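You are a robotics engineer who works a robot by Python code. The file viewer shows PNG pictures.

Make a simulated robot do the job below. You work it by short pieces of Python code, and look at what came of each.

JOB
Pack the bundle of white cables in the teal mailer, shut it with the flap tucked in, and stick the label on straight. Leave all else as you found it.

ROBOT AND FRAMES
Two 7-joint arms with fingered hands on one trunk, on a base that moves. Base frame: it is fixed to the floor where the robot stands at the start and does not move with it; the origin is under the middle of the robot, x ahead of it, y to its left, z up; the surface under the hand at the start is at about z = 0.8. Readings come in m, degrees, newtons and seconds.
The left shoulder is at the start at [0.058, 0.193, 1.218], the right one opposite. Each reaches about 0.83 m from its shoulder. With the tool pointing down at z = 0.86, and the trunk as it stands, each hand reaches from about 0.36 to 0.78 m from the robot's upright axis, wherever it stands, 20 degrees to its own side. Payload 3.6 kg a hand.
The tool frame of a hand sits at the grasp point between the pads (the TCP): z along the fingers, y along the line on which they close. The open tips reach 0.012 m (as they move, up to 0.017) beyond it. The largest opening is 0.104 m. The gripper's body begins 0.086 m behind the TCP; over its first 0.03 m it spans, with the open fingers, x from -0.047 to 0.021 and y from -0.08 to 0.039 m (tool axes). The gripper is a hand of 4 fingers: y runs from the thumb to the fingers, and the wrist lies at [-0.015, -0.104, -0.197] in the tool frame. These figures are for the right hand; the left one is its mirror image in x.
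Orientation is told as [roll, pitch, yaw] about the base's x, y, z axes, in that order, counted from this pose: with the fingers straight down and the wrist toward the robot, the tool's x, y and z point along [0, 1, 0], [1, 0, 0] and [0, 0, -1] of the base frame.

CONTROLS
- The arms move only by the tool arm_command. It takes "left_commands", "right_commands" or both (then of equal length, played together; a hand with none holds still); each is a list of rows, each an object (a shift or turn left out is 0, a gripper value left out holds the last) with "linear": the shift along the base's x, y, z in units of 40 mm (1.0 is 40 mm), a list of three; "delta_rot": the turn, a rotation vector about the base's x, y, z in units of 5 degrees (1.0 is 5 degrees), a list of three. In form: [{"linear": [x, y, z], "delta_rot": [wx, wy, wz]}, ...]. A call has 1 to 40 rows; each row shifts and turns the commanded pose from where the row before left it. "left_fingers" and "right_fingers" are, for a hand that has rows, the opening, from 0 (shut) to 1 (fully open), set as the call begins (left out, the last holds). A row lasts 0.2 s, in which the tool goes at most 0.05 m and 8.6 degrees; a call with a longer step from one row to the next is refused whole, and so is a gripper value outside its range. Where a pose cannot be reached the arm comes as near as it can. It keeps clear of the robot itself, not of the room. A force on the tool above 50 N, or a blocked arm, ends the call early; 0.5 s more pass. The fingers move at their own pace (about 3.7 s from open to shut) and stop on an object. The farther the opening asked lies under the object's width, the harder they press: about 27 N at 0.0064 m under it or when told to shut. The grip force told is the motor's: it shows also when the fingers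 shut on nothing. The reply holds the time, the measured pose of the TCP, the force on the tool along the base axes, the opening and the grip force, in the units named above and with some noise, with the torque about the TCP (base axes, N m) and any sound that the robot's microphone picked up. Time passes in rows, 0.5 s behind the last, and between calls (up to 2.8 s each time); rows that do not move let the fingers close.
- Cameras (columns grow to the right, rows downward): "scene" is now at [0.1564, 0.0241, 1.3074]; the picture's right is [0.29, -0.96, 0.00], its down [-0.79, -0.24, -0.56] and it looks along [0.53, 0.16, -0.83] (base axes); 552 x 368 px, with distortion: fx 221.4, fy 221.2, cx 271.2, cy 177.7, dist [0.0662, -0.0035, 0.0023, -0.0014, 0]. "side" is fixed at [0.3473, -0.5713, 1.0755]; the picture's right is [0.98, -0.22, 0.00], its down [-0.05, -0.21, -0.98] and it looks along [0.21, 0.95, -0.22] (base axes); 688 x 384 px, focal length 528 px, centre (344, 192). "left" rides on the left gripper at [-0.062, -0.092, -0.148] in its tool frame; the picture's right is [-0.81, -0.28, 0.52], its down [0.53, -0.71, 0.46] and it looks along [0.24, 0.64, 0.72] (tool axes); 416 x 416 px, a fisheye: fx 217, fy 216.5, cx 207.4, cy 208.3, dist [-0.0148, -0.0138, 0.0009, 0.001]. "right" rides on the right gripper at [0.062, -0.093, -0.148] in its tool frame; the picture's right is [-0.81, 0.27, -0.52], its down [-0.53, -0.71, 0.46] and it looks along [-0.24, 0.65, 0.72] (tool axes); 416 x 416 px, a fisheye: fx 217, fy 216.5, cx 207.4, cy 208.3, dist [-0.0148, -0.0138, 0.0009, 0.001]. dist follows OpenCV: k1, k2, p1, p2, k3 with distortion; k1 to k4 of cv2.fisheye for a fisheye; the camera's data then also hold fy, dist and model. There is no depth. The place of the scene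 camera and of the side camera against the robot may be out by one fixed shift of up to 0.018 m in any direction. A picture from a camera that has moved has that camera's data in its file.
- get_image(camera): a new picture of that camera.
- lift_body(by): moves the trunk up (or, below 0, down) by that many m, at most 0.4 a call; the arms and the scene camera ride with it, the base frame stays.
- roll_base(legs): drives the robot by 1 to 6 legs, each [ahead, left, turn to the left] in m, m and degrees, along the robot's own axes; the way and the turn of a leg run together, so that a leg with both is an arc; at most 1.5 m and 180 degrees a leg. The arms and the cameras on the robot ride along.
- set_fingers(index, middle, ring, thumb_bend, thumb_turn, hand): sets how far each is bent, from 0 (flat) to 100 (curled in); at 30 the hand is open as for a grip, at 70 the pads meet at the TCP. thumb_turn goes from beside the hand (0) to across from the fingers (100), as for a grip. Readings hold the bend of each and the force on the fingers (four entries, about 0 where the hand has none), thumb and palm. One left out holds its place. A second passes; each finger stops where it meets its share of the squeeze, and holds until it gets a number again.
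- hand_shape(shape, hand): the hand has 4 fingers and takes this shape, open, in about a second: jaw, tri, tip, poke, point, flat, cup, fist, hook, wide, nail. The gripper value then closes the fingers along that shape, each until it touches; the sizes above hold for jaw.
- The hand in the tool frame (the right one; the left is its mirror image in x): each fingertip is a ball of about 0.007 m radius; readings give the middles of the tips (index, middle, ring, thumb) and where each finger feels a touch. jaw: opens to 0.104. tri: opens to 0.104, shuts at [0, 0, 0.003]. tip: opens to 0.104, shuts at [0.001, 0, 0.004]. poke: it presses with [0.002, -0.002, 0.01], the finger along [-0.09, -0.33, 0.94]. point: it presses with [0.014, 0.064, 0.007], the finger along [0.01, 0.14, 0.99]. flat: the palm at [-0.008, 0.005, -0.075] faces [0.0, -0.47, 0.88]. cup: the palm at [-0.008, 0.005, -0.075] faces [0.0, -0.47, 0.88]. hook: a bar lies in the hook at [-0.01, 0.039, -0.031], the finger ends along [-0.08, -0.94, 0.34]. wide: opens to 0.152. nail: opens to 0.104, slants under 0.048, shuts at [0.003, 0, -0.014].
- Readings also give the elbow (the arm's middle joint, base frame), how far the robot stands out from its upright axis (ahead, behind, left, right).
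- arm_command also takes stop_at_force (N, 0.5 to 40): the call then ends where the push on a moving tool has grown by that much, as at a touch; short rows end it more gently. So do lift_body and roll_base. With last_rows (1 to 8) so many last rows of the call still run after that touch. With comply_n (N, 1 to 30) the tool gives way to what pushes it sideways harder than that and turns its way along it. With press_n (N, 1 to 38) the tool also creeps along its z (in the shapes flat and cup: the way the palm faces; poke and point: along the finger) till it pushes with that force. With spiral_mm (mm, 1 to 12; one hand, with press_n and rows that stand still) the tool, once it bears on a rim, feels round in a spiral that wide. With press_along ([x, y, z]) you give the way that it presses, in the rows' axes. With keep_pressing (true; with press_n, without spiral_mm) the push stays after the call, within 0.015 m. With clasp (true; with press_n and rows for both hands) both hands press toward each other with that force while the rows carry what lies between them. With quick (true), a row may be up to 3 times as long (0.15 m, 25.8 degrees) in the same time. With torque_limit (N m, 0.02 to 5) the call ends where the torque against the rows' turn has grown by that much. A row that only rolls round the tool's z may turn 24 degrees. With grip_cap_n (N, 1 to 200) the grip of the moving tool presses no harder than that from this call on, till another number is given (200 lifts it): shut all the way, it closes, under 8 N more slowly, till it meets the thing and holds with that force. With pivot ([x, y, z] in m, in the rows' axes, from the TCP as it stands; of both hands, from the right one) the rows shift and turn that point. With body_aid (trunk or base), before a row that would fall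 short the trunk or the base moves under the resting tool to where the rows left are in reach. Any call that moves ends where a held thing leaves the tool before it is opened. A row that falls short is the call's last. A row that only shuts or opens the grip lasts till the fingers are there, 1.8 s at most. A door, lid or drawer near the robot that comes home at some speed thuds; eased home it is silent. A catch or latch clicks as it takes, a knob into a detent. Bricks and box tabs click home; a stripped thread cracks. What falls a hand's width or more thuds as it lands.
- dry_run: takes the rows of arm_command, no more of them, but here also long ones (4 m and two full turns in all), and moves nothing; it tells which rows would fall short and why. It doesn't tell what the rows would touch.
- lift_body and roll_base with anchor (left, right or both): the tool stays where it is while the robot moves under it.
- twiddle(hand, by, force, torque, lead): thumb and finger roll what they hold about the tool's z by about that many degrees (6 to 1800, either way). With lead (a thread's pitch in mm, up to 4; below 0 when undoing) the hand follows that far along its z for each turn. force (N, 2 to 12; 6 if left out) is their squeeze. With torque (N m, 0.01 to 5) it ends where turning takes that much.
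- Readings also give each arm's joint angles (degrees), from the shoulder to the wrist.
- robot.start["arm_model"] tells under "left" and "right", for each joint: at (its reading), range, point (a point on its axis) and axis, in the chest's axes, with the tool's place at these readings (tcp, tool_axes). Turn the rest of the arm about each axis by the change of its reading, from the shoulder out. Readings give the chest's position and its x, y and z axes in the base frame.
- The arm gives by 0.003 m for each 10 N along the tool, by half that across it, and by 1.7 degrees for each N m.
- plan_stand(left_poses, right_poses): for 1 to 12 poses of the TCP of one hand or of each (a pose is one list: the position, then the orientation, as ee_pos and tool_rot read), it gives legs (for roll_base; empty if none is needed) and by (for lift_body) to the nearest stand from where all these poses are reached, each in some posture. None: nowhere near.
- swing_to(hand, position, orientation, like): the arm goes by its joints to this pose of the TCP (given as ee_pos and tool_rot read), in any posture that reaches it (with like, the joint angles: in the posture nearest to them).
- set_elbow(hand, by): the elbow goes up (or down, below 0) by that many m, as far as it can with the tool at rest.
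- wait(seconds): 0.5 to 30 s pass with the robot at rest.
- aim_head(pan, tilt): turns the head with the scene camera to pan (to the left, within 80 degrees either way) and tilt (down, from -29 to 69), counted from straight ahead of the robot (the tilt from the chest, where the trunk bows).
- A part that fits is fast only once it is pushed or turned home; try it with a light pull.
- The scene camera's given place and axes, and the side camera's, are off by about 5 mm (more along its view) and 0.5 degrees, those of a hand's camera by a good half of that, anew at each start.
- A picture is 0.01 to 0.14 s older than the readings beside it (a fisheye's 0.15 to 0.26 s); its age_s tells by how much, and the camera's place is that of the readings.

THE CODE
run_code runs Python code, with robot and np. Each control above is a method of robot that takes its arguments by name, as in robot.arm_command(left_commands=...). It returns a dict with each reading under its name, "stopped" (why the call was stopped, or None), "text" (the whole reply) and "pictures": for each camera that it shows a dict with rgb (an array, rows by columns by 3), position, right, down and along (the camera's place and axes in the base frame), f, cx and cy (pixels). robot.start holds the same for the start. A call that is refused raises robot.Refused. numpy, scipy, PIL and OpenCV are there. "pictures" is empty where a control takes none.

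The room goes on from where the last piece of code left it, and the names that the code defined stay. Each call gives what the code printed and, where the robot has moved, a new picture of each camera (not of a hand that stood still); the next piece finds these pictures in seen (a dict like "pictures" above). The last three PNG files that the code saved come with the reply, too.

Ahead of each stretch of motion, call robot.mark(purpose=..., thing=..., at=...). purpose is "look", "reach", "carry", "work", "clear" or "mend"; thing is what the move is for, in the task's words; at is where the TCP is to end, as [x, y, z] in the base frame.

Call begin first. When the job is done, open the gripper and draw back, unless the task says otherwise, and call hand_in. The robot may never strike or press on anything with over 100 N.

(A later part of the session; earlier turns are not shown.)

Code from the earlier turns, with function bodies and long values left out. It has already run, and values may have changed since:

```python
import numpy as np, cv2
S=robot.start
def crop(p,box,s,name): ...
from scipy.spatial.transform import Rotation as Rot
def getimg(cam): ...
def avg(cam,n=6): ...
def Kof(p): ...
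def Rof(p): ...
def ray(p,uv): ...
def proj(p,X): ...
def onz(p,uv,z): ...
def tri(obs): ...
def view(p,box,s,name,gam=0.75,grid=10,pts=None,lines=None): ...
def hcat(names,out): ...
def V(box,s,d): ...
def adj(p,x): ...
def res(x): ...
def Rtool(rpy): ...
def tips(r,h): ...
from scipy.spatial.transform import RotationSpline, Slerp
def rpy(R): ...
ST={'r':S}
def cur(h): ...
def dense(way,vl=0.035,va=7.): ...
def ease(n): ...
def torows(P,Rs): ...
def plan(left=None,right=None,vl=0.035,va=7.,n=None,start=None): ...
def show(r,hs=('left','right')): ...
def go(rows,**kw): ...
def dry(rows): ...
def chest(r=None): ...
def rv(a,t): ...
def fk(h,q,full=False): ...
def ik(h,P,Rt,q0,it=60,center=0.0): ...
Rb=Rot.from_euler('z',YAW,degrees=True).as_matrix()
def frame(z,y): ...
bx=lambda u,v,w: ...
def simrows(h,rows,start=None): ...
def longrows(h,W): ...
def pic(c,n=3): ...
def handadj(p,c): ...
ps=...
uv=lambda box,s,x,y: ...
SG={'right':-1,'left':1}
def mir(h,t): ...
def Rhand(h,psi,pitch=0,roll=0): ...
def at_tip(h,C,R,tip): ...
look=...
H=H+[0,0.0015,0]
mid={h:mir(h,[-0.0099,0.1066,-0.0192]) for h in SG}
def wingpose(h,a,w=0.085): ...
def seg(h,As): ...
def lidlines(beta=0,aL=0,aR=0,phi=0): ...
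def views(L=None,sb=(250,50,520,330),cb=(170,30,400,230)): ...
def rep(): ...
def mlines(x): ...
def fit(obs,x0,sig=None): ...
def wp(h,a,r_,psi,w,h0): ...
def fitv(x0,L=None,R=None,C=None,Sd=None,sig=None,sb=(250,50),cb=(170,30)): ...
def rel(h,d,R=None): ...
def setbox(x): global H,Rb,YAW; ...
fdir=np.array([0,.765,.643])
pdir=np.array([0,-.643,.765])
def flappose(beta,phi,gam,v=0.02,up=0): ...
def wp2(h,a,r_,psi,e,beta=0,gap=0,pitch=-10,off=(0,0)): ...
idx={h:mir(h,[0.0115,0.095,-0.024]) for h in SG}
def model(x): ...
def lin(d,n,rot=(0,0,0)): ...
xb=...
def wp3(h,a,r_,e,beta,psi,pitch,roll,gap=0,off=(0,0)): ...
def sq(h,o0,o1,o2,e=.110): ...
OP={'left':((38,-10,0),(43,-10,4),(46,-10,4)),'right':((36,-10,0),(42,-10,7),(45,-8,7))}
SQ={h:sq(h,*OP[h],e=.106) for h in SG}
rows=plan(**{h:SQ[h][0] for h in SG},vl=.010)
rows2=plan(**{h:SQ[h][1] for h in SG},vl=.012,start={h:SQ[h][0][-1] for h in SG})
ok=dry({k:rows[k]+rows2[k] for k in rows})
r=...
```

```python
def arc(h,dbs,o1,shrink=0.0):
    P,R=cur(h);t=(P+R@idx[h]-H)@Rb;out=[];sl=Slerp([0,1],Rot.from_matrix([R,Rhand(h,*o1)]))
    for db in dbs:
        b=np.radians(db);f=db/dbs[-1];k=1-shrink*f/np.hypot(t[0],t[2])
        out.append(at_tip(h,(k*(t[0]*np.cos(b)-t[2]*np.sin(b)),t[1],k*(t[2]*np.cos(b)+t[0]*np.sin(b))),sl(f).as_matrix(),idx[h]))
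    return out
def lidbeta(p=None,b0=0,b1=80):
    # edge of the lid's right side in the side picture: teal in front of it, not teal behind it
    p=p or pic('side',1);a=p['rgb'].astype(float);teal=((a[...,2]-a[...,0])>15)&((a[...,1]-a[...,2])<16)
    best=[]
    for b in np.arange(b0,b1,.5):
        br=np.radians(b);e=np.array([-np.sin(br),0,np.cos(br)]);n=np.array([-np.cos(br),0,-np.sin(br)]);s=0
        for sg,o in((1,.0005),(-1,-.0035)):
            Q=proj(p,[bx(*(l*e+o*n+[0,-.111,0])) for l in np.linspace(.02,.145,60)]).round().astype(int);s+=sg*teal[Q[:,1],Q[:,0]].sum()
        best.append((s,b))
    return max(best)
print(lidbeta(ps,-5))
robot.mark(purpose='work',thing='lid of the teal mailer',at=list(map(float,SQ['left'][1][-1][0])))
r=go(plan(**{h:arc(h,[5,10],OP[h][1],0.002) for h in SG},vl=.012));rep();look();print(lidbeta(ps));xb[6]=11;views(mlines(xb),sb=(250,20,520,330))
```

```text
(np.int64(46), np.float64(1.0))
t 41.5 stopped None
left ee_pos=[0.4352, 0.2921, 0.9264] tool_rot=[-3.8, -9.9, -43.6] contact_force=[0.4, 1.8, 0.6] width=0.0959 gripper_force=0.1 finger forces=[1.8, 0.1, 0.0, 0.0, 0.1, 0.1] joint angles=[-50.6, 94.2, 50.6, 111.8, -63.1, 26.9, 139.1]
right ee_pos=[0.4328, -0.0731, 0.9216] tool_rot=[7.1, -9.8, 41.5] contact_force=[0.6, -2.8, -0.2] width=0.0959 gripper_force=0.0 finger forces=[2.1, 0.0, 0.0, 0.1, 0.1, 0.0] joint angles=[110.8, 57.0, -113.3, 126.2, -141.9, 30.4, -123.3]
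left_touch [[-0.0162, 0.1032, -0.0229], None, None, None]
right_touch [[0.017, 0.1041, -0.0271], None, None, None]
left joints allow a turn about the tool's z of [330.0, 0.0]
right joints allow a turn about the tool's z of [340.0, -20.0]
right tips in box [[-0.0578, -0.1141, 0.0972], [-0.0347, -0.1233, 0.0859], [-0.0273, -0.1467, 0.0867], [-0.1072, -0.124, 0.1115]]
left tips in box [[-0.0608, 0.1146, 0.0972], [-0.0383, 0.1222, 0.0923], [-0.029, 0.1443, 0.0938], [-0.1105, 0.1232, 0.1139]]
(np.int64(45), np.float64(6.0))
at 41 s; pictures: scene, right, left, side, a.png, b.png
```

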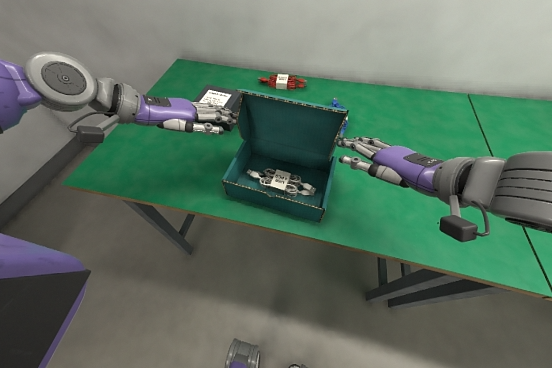

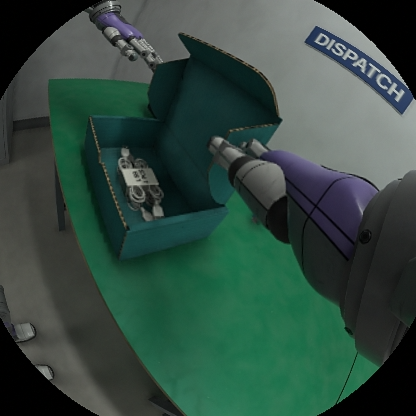

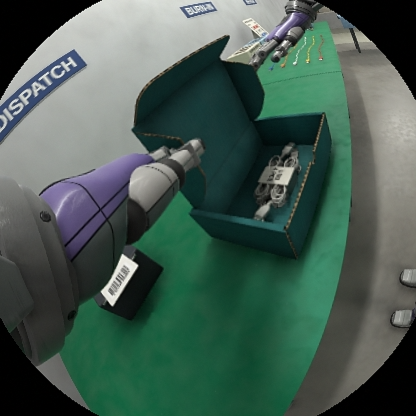

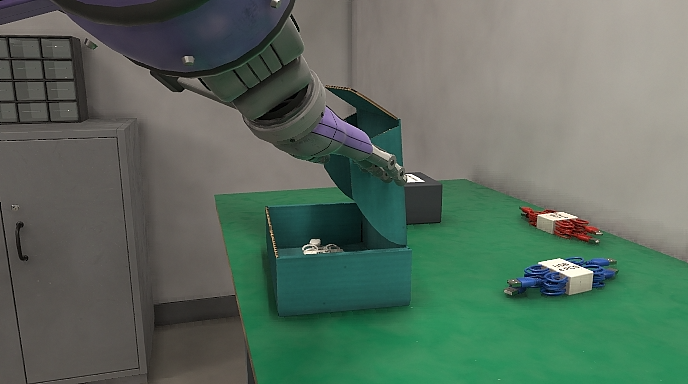

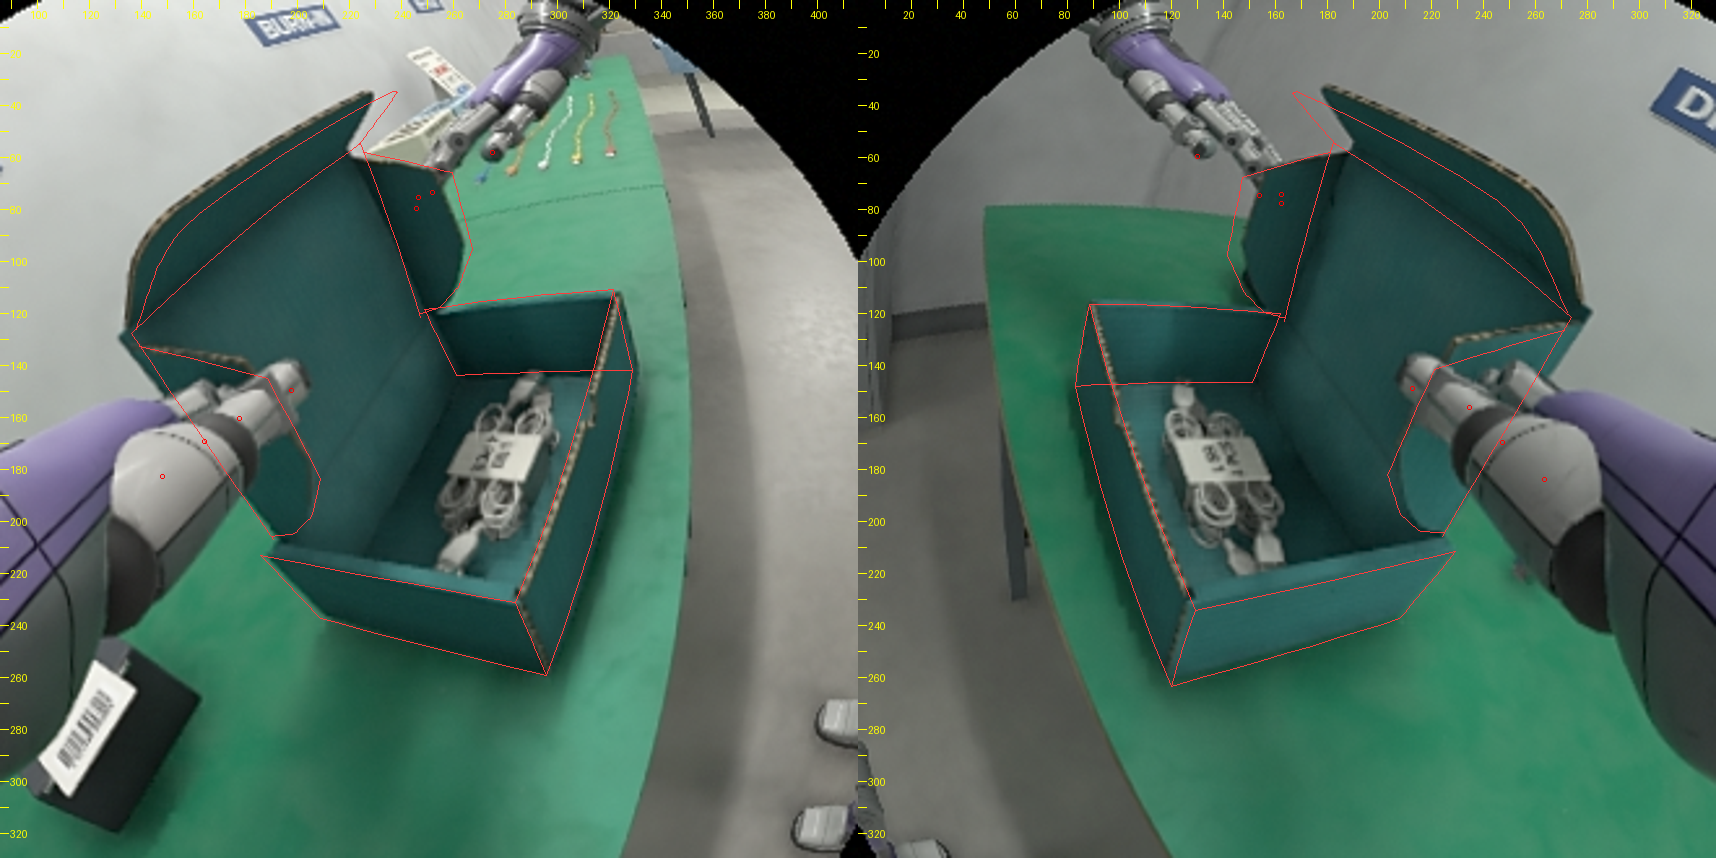

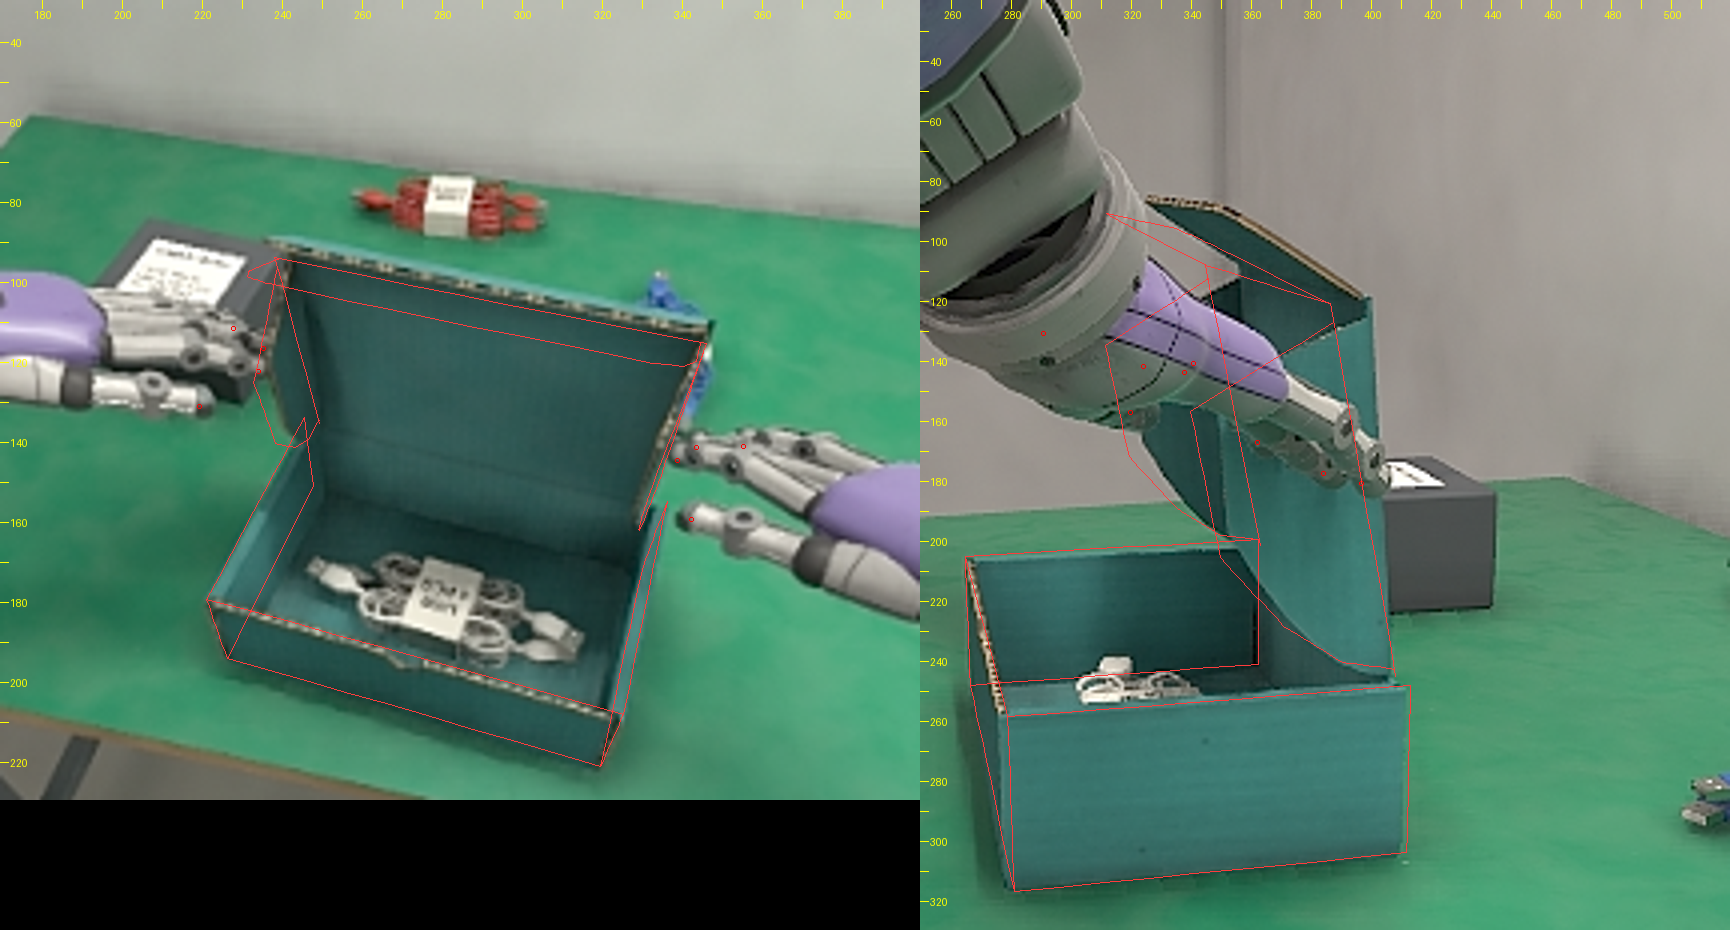

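```python
idxd={h:mir(h,[0.0115,0.0975,-0.027]) for h in SG}
def sup(h,R,deg): return R@Rot.from_rotvec(-SG[h]*np.radians(deg)*fdir/np.linalg.norm(fdir)).as_matrix()
W={}
for h in SG:
    P,R=cur(h);s=SG[h]
    W[h]=[at_tip(h,(-0.039,s*0.1165,0.113),sup(h,R,35),idx[h]),at_tip(h,(-0.036,s*0.1135,0.109),sup(h,R,78),idxd[h])]
    P2,R2=W[h][-1];n=R2.T@Rb@[0,-s,0];print(h,'x,pad,f',n[0],n@pdir,n@fdir,rpy(R2))
    print([((P2+R2@t-H)@Rb).round(3) for t in r[h+'_fingertips']])
    print(ik(h,P2,R2,r[h+'_joint angles']))
def arc2(h,PR,tip,dbs,follow=0.0,shrink=0.0):
    P,R=PR;t=(P+R@tip-H)@Rb;out=[]
    for db in dbs:
        b=np.radians(db);k=1-shrink*db/dbs[-1]/np.hypot(t[0],t[2])
        out.append(at_tip(h,(k*(t[0]*np.cos(b)-t[2]*np.sin(b)),t[1],k*(t[2]*np.cos(b)+t[0]*np.sin(b))),Rot.from_rotvec(-follow*b*Rb[:,1]).as_matrix()@R,tip))
    return out
rows=plan(**W,vl=.01,va=8)
rows2=plan(**{h:arc2(h,W[h][-1],idxd[h],[10,20,30,40,54],0.2) for h in SG},vl=.014,start={h:W[h][-1] for h in SG})
ok=dry({k:rows[k]+rows2[k] for k in rows})
```

```text
right x,pad,f 0.4114607591699382 0.6528785199902735 0.6350969796343787 [67.0369 20.1063  3.641 ]
[array([-0.035, -0.115,  0.111]), array([-0.035, -0.115,  0.084]), array([-0.05 , -0.129,  0.07 ]), array([-0.061, -0.122,  0.156])]
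(array([  89.6912,   57.8812,  -90.2867,  126.6383, -132.3172,   22.901 ,
        -63.6195]), np.float64(8.433239839724741e-06), array([ 0.2326, -0.4411,  1.1429]))
left x,pad,f -0.4499247079793414 0.6395526668325408 0.6224809785456168 [-64.4136  18.0006  -4.3197]
[array([-0.038,  0.112,  0.109]), array([-0.035,  0.116,  0.085]), array([-0.047,  0.131,  0.07 ]), array([-0.063,  0.121,  0.155])]
(array([-28.3874, 100.3661,  21.525 , 112.1075, -14.257 ,  26.7506,
       172.    ]), np.float64(9.077647398709877e-06), array([0.1274, 0.4979, 1.2397]))
24 rows: every row is in reach
left fingertips at the last pose, as now bent (base frame): [[0.445, 0.219, 0.905], [0.452, 0.224, 0.882], [0.443, 0.238, 0.866], [0.411, 0.229, 0.946]]
right fingertips at the last pose, as now bent (base frame): [[0.444, -0.006, 0.908], [0.448, -0.006, 0.882], [0.437, -0.02, 0.866], [0.409, -0.013, 0.948]]
at 41 s; pictures: scene, side
```

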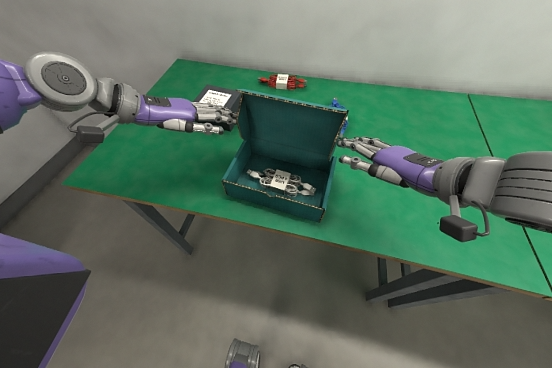

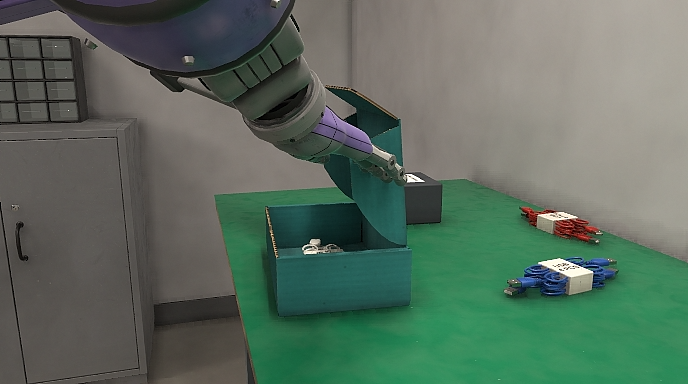

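```python
def trace(h,poses,q=None,every=1):
    q=q if q is not None else ST['r'][h+'_joint angles']
    for i,(P,R) in enumerate(poses):
        q,e,el=ik(h,P,R,q,it=40)
        if i%every==0 or i==len(poses)-1: print('  ',q.round(0),round(e,4),el.round(2))
    return q
P,R=cur('left')
for roll,dpsi,dp in((50,0,0),(60,0,0),(60,0,-12),(60,6,-10),(70,0,-15)):
    R2=sup('left',Rhand('left',43+dpsi,-10+dp,4),roll);T2=at_tip('left',(-0.036,0.1135,0.109),R2,idxd['left'])
    n=R2.T@Rb@[0,-1,0];print(roll,dpsi,dp,'x,pad,f',np.round([n[0],n@pdir,n@fdir],2))
    rows=plan(left=[T2],vl=.01,va=8)
    trace('left',simrows('left',rows)+arc2('left',T2,idxd['left'],[10,20,30,40,47,54],0.0),every=3)
```

```text
50 0 0 x,pad,f [-0.7   0.36  0.62]
   [-51.  94.  51. 112. -62.  27. 141.] 0.0 [0.11 0.5  1.21]
   [-51.  96.  51. 110. -53.  30. 152.] 0.0 [0.12 0.5  1.22]
   [-52.  97.  50. 109. -43.  30. 163.] 0.0 [0.12 0.5  1.22]
   [-52.  94.  49. 112. -41.  29. 167.] 0.0 [0.1  0.5  1.21]
   [-57.  90.  45. 116. -38.  24. 156.] 0.0 [0.08 0.5  1.2 ]
   [-60.  92.  42. 115. -27.  21. 143.] 0.0 [0.09 0.5  1.2 ]
60 0 0 x,pad,f [-0.62  0.47  0.62]
   [-51.  94.  51. 112. -62.  27. 141.] 0.0 [0.11 0.5  1.21]
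   [-51.  96.  51. 110. -52.  30. 153.] 0.0 [0.12 0.5  1.22]
   [-51.  97.  50. 110. -42.  31. 164.] 0.0 [0.12 0.5  1.22]
   [-50.  97.  48. 110. -35.  30. 172.] 0.0013 [0.12 0.5  1.22]
   [-52.  90.  43. 116. -37.  27. 167.] 0.0 [0.08 0.5  1.2 ]
   [-57.  91.  38. 115. -21.  22. 147.] 0.0 [0.09 0.5  1.2 ]
60 0 -12 x,pad,f [-0.51  0.53  0.68]
   [-51.  94.  51. 111. -60.  27. 139.] 0.0 [0.11 0.5  1.21]
   [-55.  96.  52. 108. -38.  28. 136.] 0.0 [0.12 0.5  1.21]
   [-61.  97.  54. 106. -16.  29. 134.] 0.0 [0.12 0.5  1.21]
   [-66.  98.  54. 106.   2.  30. 130.] 0.0 [0.12 0.5  1.2 ]
   [-66.  94.  46. 110.  10.  29. 115.] 0.0 [0.1 0.5 1.2]
   [-66.  99.  35. 108.  28.  33.  94.] 0.0 [0.12 0.5  1.2 ]
60 6 -10 x,pad,f [-0.51  0.44  0.74]
   [-51.  95.  51. 111. -60.  27. 139.] 0.0 [0.11 0.5  1.21]
   [-55.  97.  52. 105. -36.  32. 136.] 0.0 [0.12 0.5  1.21]
   [-61.  99.  54. 101. -14.  36. 137.] 0.0 [0.13 0.5  1.21]
   [-65.  98.  54. 103.  -6.  37. 135.] 0.0 [0.12 0.5  1.2 ]
   [-66.  96.  45. 105.   3.  36. 120.] 0.0 [0.11 0.5  1.2 ]
   [-66.  99.  38. 103.  13.  36. 108.] 0.0 [0.13 0.5  1.2 ]
70 0 -15 x,pad,f [-0.37  0.62  0.69]
   [-51.  94.  51. 111. -60.  27. 139.] 0.0 [0.11 0.5  1.21]
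   [-55.  96.  52. 107. -36.  29. 135.] 0.0 [0.12 0.5  1.21]
   [-62.  97.  54. 105. -12.  31. 132.] 0.0 [0.12 0.5  1.21]
   [-66.  99.  52. 105.  11.  33. 127.] 0.0 [0.13 0.5  1.2 ]
   [-66.  96.  46. 109.  18.  33. 118.] 0.0 [0.11 0.5  1.2 ]
   [-66.  99.  34. 107.  32.  38.  99.] 0.0 [0.12 0.5  1.2 ]
   [-66. 102.  30. 106.  38.  40.  93.] 0.0 [0.14 0.5  1.2 ]
at 41 s; pictures: none, as the robot has not moved
```

```python
RT={'left':sup('left',Rhand('left',39,-22,4),68),'right':sup('right',Rhand('right',38,-15,7),69)}
W={}
for h in SG:
    P,R=cur(h);s=SG[h];sl=Slerp([0,1],Rot.from_matrix([R,RT[h]]))
    W[h]=[at_tip(h,(u_,s*v_,w_),sl(f).as_matrix(),idx[h]+(idxd[h]-idx[h])*f) for f,u_,v_,w_ in((.2,-.049,.1158,.106),(.4,-.039,.1162,.114),(.7,-.0365,.1145,.113),(1,-.036,.1135,.111))]
    P2,R2=W[h][-1];n=R2.T@Rb@[0,-s,0];print(h,'x,pad,f',n[0],n@pdir,n@fdir)
    print([((P2+R2@t-H)@Rb).round(3) for t in r[h+'_fingertips']])
rows=plan(**W,vl=.012,va=7.5)
rows2=plan(**{h:arc2(h,W[h][-1],idxd[h],[10,20,30,40,52],0.1) for h in SG},vl=.014,start={h:W[h][-1] for h in SG})
ok=dry({k:rows[k]+rows2[k] for k in rows})
if 'every row' in ok['text']:
    robot.mark(purpose='mend',thing='side wings of the teal mailer',at=list(map(float,W['left'][-1][0])))
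    r=go(rows);rep();look();b=lidbeta(ps,-8);print(b,r['left_fingertips'],r['right_fingertips']);xb[6]=b[1];views(mlines(xb),sb=(250,20,520,330))
```

```text
right x,pad,f 0.4488930029645501 0.6442398966986393 0.6183778965372787
[array([-0.035, -0.115,  0.113]), array([-0.031, -0.116,  0.086]), array([-0.043, -0.131,  0.071]), array([-0.068, -0.121,  0.153])]
left x,pad,f -0.42695812376306064 0.6454700892632328 0.6324482945306662
[array([-0.038,  0.112,  0.11 ]), array([-0.028,  0.115,  0.088]), array([-0.036,  0.129,  0.07 ]), array([-0.074,  0.122,  0.148])]
22 rows: every row is in reach
left fingertips at the last pose, as now bent (base frame): [[0.444, 0.219, 0.91], [0.456, 0.223, 0.889], [0.45, 0.237, 0.87], [0.404, 0.23, 0.944]]
right fingertips at the last pose, as now bent (base frame): [[0.443, -0.006, 0.914], [0.449, -0.007, 0.888], [0.44, -0.021, 0.871], [0.406, -0.011, 0.951]]
t 44.5 stopped None
left ee_pos=[0.4206, 0.2085, 0.9632] tool_rot=[-65.1, 2.3, -4.1] contact_force=[-1.6, 1.0, -0.7] width=0.0 gripper_force=0.1 finger forces=[1.3, 0.0, 0.0, 0.1, 0.1, 0.0] joint angles=[-50.7, 98.2, 36.5, 110.7, 17.3, 25.0, 124.8]
right ee_pos=[0.4161, 0.0084, 0.9787] tool_rot=[63.9, 10.2, 2.7] contact_force=[-0.3, -1.7, 0.0] width=0.0959 gripper_force=0.1 finger forces=[1.5, 0.1, 0.0, 0.0, 0.0, 0.0] joint angles=[76.8, 57.5, -80.2, 128.4, -148.2, 26.0, -64.0]
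left_touch [[-0.0138, 0.0972, -0.0191], None, None, None]
right_touch [[0.0145, 0.0961, -0.0189], None, None, None]
left joints allow a turn about the tool's z of [110.0, -60.0]
right joints allow a turn about the tool's z of [360.0, -150.0]
right tips in box [[-0.038, -0.1109, 0.1124], [-0.0309, -0.1165, 0.0874], [-0.0429, -0.1314, 0.0722], [-0.0688, -0.1212, 0.1542]]
left tips in box [[-0.0365, 0.1102, 0.1095], [-0.0266, 0.1148, 0.0874], [-0.0344, 0.1287, 0.0693], [-0.0727, 0.121, 0.1466]]
(np.int64(22), np.float64(-7.0)) [[-0.0121, 0.0955, -0.0241], [0.0098, 0.106, -0.0197], [0.0321, 0.098, -0.0241], [-0.0408, 0.0572, -0.0468]] [[0.0128, 0.0957, -0.0238], [-0.0108, 0.1068, -0.0189], [-0.0326, 0.0969, -0.0241], [0.041, 0.0575, -0.0472]]
at 45 s; pictures: scene, right, left, side, a.png, b.png
```

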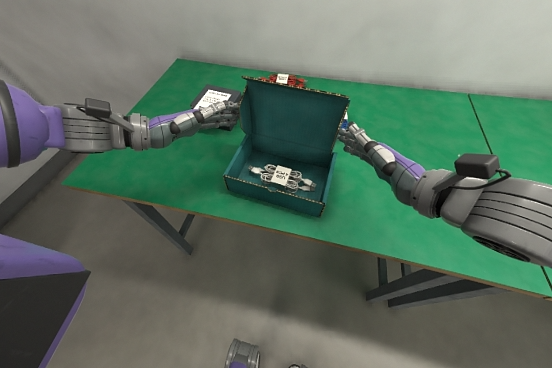

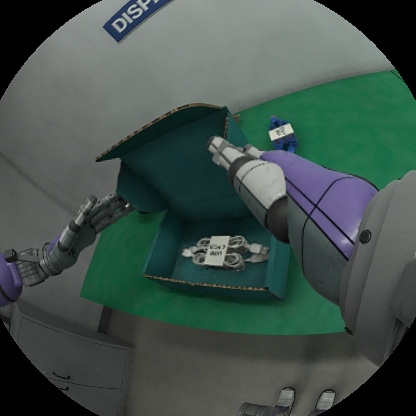

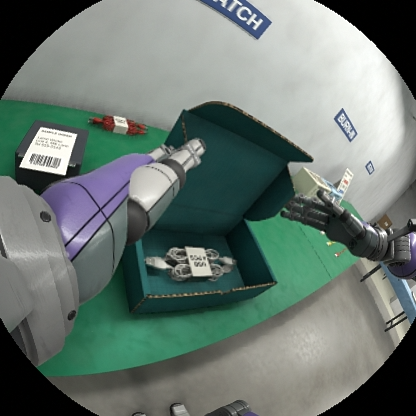

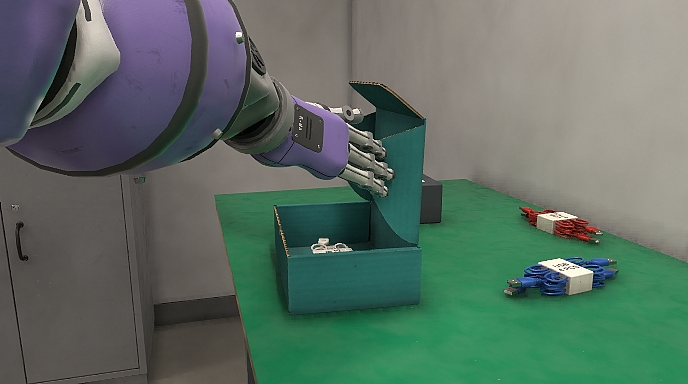

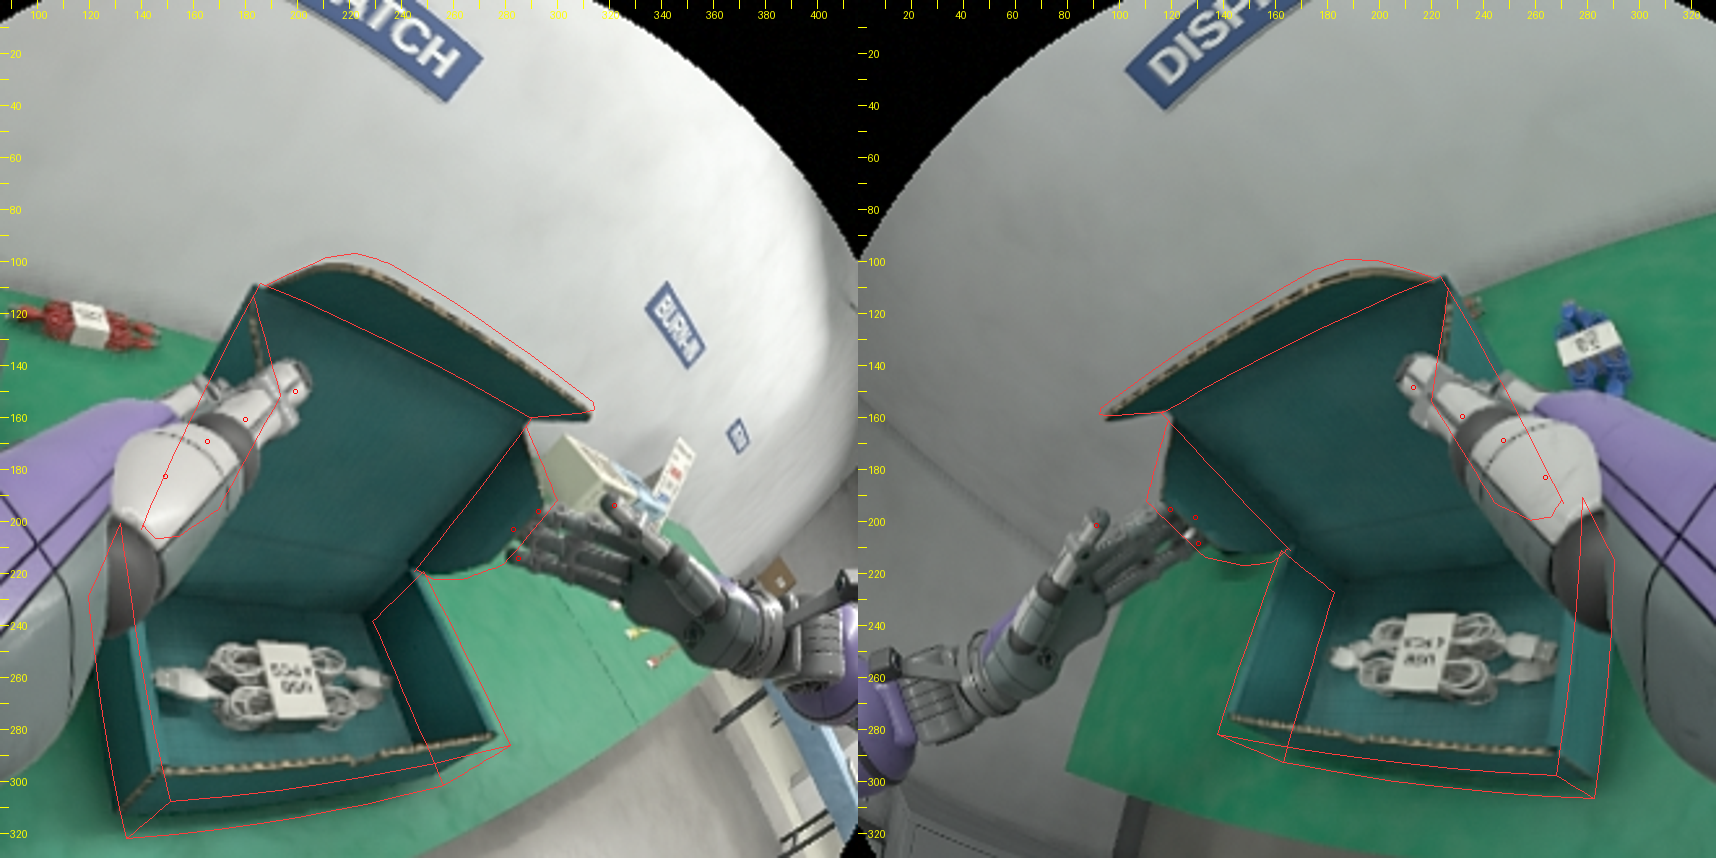

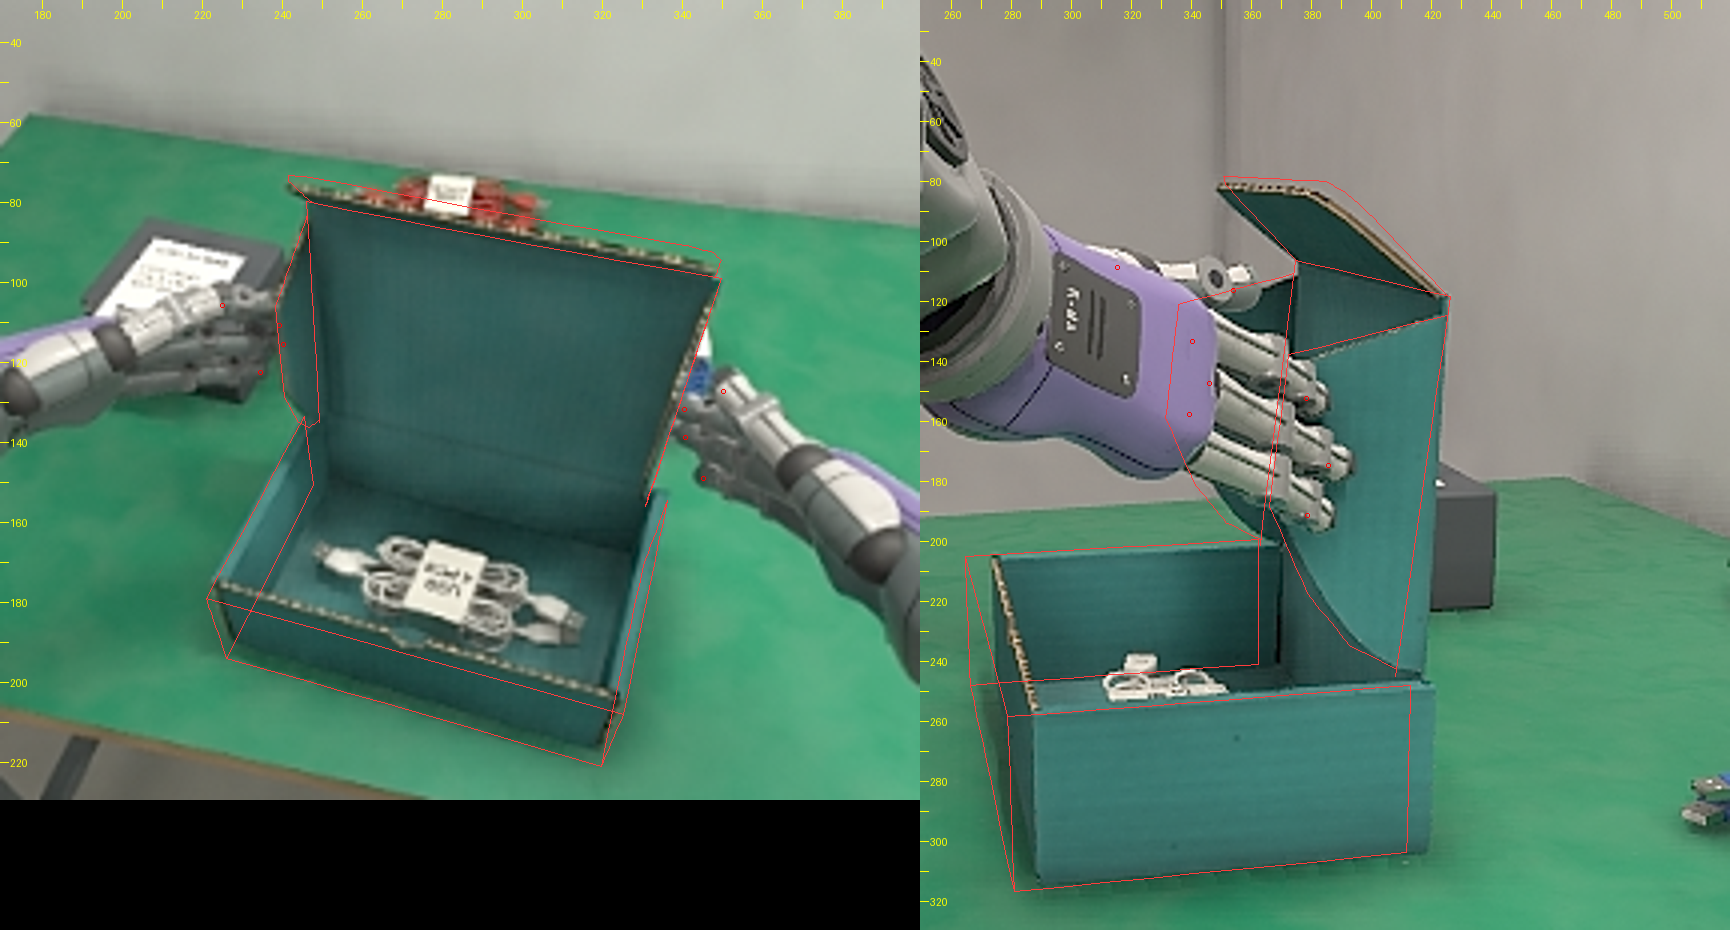

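```python
xb=fitv(np.r_[xb[:6],-3,98,98,52],L={'FRT':(497,733),'FLT':(134,772),'FLB':(115,815),'LTL':(257,284)},
R={'FLT':(1231,714),'LTR':(1446,276),'LTL':(1167,413)},
C={'FRB':(600,747),'FRT':(622,697),'FLT':(213,579),'LTR':(721,276)},
Sd={'FLT':(990,555),'FRT':(1036,712),'FRB':(1040,882),'BRT':(1435,683),'BRB':(1430,850),'LTR':(1447,297)},sig=[.02,.02,.001,.3,.3,10,40,40,40,40],sb=(250,20))
setbox(xb);rep()
def tilt(dbs,follow=0.1,shrink=0.,sqz=0.):
    W={}
    for h in SG:
        W[h]=[(P-SG[h]*sqz*Rb[:,1],R) for P,R in arc2(h,cur(h),idx[h],dbs,follow,shrink)]
    return W
robot.mark(purpose='work',thing='lid of the teal mailer',at=list(map(float,tilt([55])['left'][0][0])))
r=go(plan(**tilt([2,7,13],0.15,-0.001,0.002),vl=.012));rep();look();b=lidbeta(ps,-8);print(b);xb[6]=b[1];views(mlines(xb),sb=(250,20,520,330))
```

```text
fit [ 0.566   0.1085  0.8707 -0.0938 -0.2044 -1.3716 -2.6559 98.     98.
 52.    ] rms 1.705338336936702
right tips in box [[-0.0485, -0.1124, 0.1124], [-0.0413, -0.1179, 0.0874], [-0.0531, -0.1331, 0.0722], [-0.0791, -0.1232, 0.1542]]
left tips in box [[-0.0508, 0.1086, 0.1095], [-0.0409, 0.1134, 0.0874], [-0.049, 0.1272, 0.0693], [-0.0872, 0.1189, 0.1466]]
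t 46.3 stopped None
left ee_pos=[0.3964, 0.2096, 0.9453] tool_rot=[-64.9, 0.5, -4.1] contact_force=[1.1, 1.4, 1.2] width=0.0 gripper_force=0.3 finger forces=[1.2, 0.0, 0.0, 0.0, 0.0, 0.1] joint angles=[-50.7, 96.4, 31.3, 112.8, 26.0, 25.9, 110.9]
right ee_pos=[0.392, 0.0103, 0.9621] tool_rot=[63.7, 8.3, 2.8] contact_force=[1.1, -0.9, 0.2] width=0.0002 gripper_force=0.1 finger forces=[1.1, 0.2, 0.1, 0.0, 0.0, 0.0] joint angles=[64.3, 57.3, -72.5, 131.3, -155.3, 27.8, -65.8]
left_touch [[-0.0141, 0.0967, -0.0197], None, None, None]
right_touch [[0.0155, 0.0987, -0.0227], None, None, None]
left joints allow a turn about the tool's z of [330.0, -60.0]
right joints allow a turn about the tool's z of [360.0, -140.0]
right tips in box [[-0.0708, -0.1143, 0.0991], [-0.0648, -0.1164, 0.0744], [-0.076, -0.1315, 0.0588], [-0.1048, -0.1217, 0.1399]]
left tips in box [[-0.075, 0.1096, 0.0944], [-0.0651, 0.1139, 0.0729], [-0.0726, 0.1277, 0.0546], [-0.1132, 0.1193, 0.1306]]
(np.int64(60), np.float64(9.0))
at 46 s; pictures: scene, right, left, side, a.png, b.png
```

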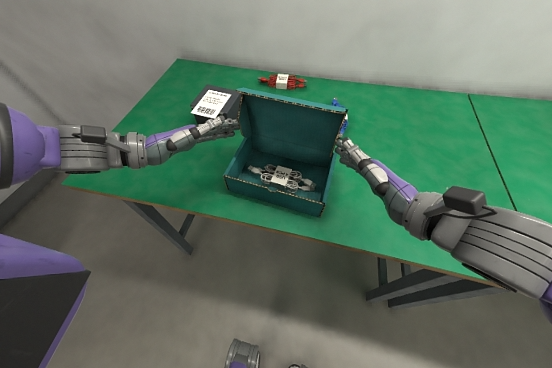

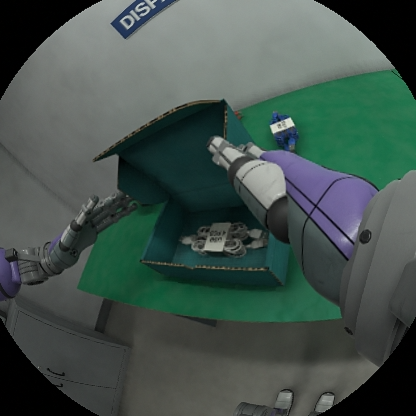

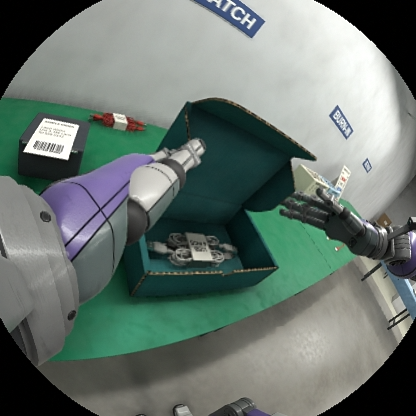

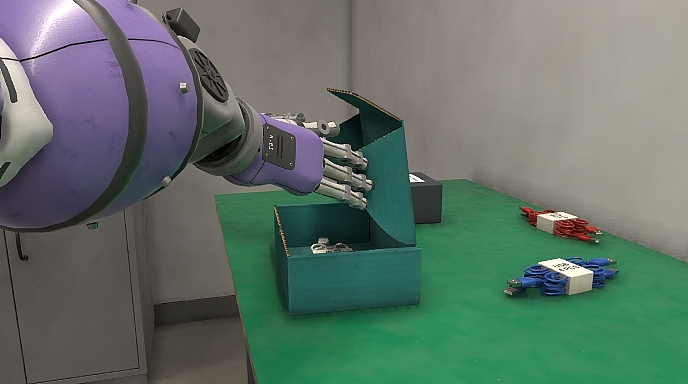

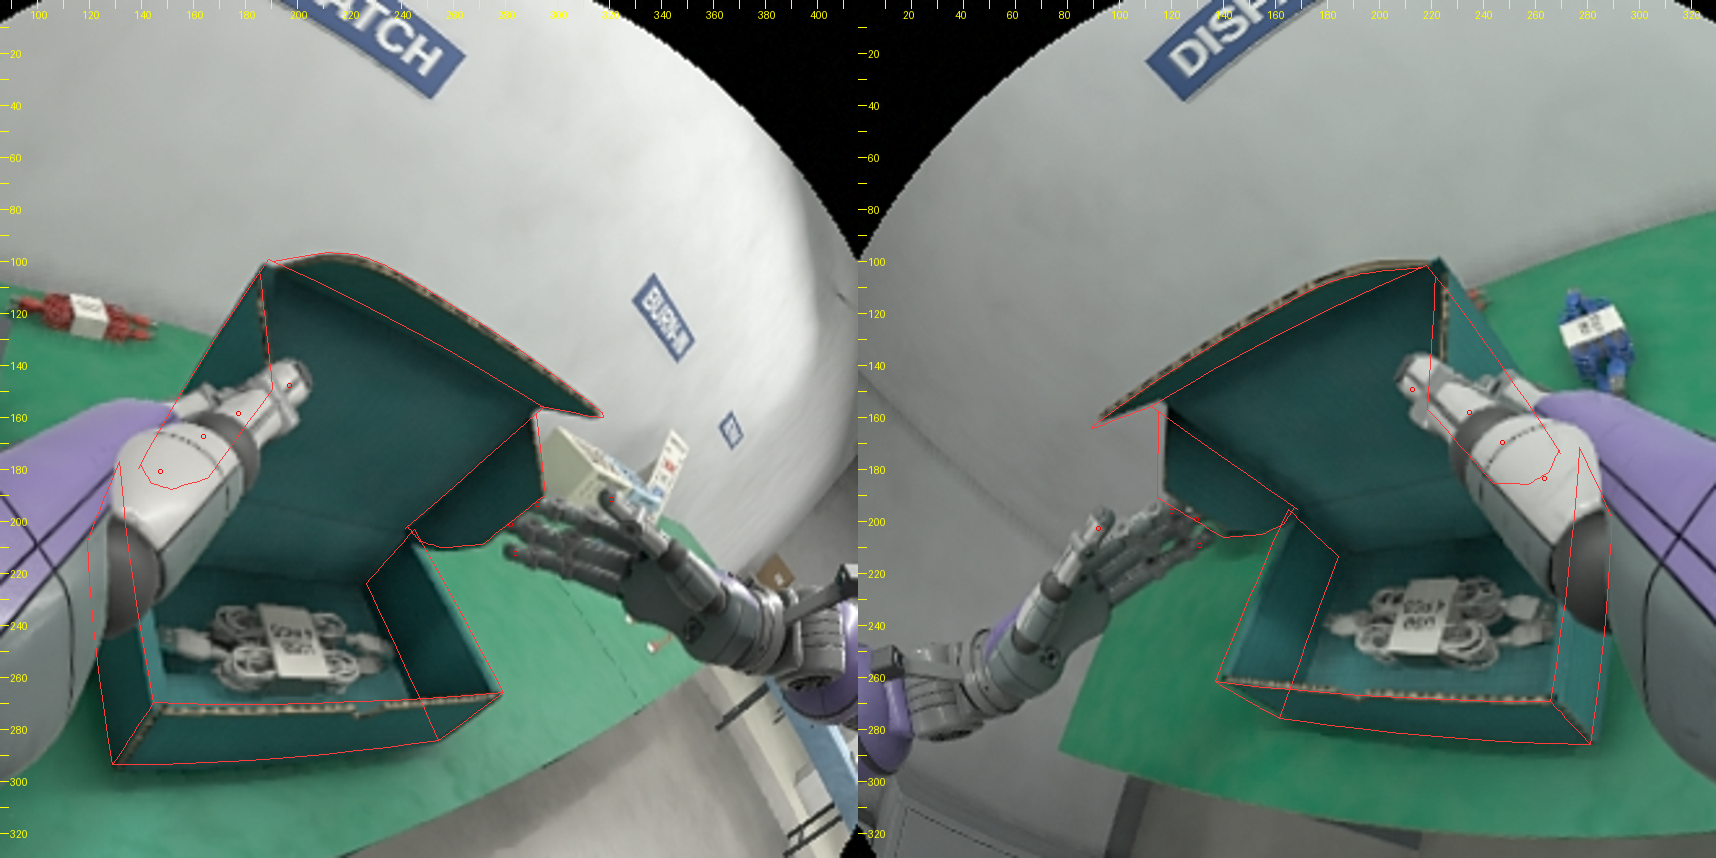

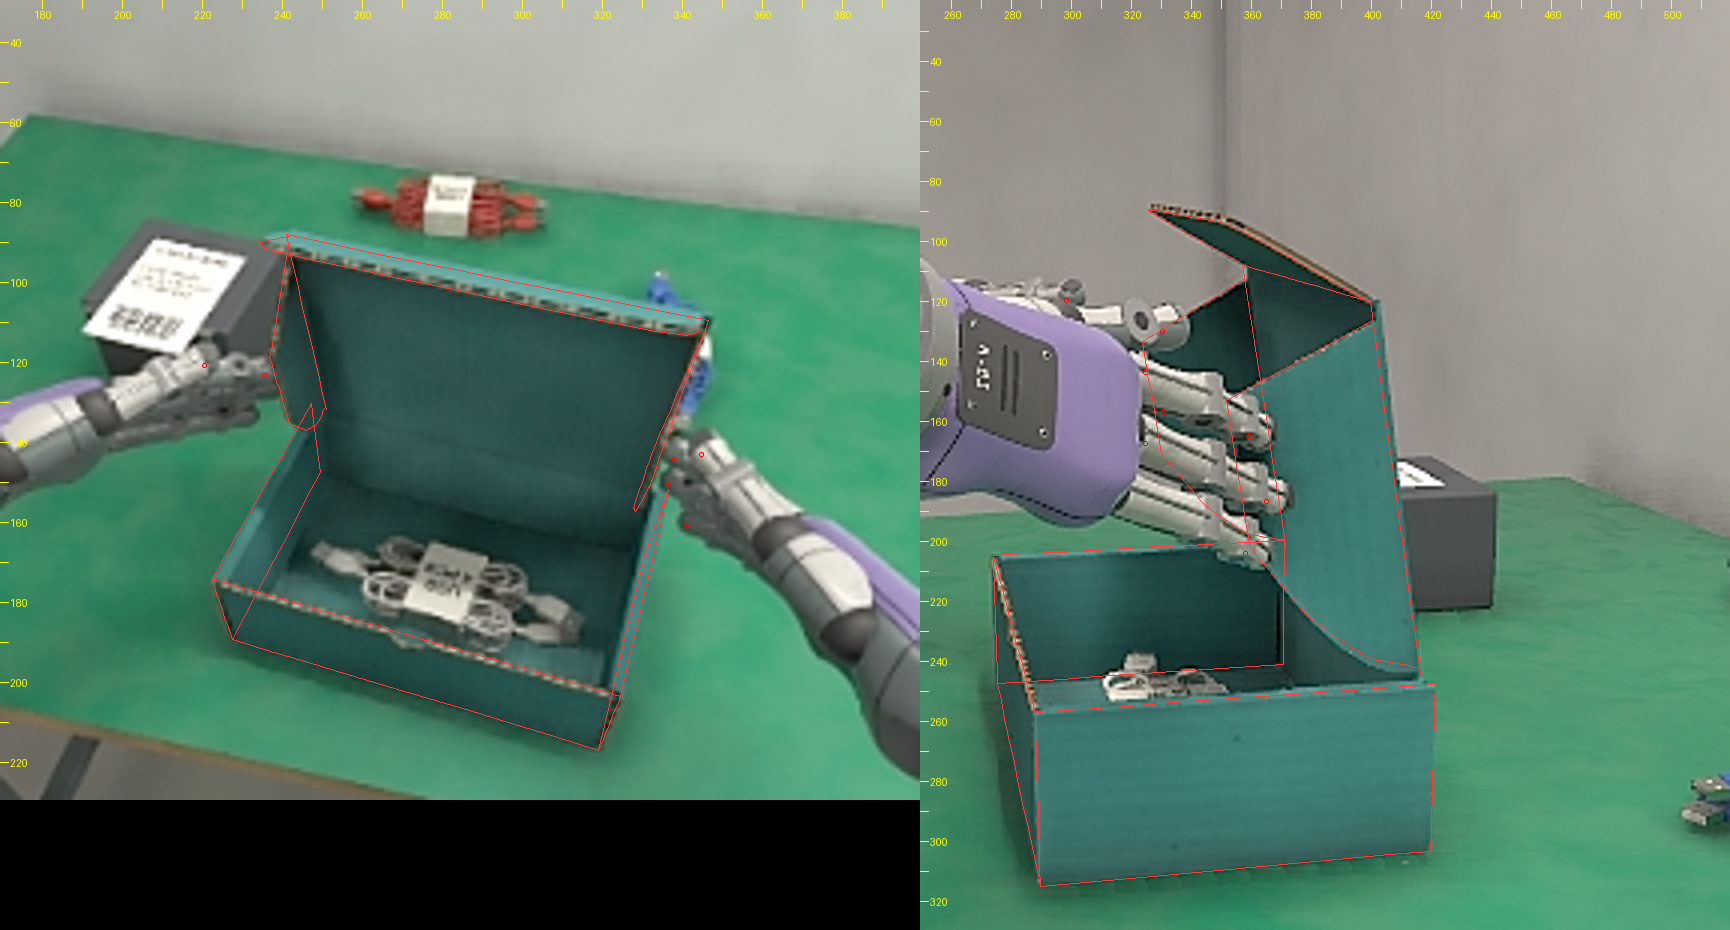

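```python
def wpt(h,a,r_,e,beta,R,gap=0.):
    ar=np.radians(a);b=np.radians(beta)
    nn=r_*np.sin(ar)-(0.0075+gap)*np.cos(ar); vv=0.1105+r_*np.cos(ar)+(0.0075+gap)*np.sin(ar)
    return at_tip(h,(-e*np.sin(b)-nn*np.cos(b),SG[h]*vv-0.001,e*np.cos(b)-nn*np.sin(b)),R,idx[h])
W={}
for h in SG:
    R=cur(h)[1]
    W[h]=[wpt(h,80,.054,.109,4,R),wpt(h,52,.052,.11,1,R,.003),wpt(h,48,.036,.112,1,R,.004),wpt(h,65,.034,.112,1,R),wpt(h,82,.032,.112,1,R,-.001),wpt(h,96,.030,.112,1,R,-.002)]
rows=plan(**W,vl=.014)
rows2=plan(**{h:arc2(h,W[h][-1],idx[h],[10,20,30,40,52],0.1) for h in SG},vl=.014,start={h:W[h][-1] for h in SG})
ok=dry({k:rows[k]+rows2[k] for k in rows})
if 'every row' in ok['text']:
    robot.mark(purpose='mend',thing='side wings of the teal mailer',at=list(map(float,W['left'][-1][0])))
    r=go(rows);rep();look();b=lidbeta(ps,-8);print(b);xb[6:9]=b[1],96,96;views(mlines(xb),sb=(250,20,520,330))
```

```text
20 rows: every row is in reach
left fingertips at the last pose, as now bent (base frame): [[0.463, 0.22, 0.917], [0.475, 0.224, 0.896], [0.469, 0.238, 0.877], [0.422, 0.231, 0.949]]
right fingertips at the last pose, as now bent (base frame): [[0.458, -0.003, 0.916], [0.465, -0.006, 0.892], [0.456, -0.021, 0.875], [0.419, -0.01, 0.953]]
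t 48.8 stopped None
left ee_pos=[0.4412, 0.2108, 0.9646] tool_rot=[-65.0, 0.5, -3.7] contact_force=[1.2, 4.2, -0.1] width=0.096 gripper_force=0.0 finger forces=[2.9, 0.1, 0.0, 0.0, 0.0, 0.1] joint angles=[-49.0, 102.9, 33.2, 107.5, 28.5, 27.0, 115.5]
right ee_pos=[0.4316, 0.0084, 0.9738] tool_rot=[63.8, 8.3, 2.5] contact_force=[-0.5, -2.9, 0.3] width=0.0002 gripper_force=0.0 finger forces=[2.9, 0.0, 0.0, 0.0, 0.0, 0.0] joint angles=[69.9, 55.2, -71.7, 125.2, -142.7, 26.6, -74.2]
left_touch [[-0.0125, 0.0975, -0.0217], None, None, None]
right_touch [[0.013, 0.0981, -0.0223], None, None, None]
left joints allow a turn about the tool's z of [90.0, -60.0]
right joints allow a turn about the tool's z of [360.0, -150.0]
right tips in box [[-0.031, -0.1161, 0.1101], [-0.0253, -0.1179, 0.0861], [-0.0366, -0.133, 0.0704], [-0.0653, -0.1231, 0.1515]]
left tips in box [[-0.0282, 0.1151, 0.1143], [-0.0204, 0.1169, 0.0921], [-0.028, 0.1307, 0.0738], [-0.0685, 0.1221, 0.1499]]
(np.int64(60), np.float64(1.5))
at 50 s; pictures: scene, right, left, side, a.png, b.png
```

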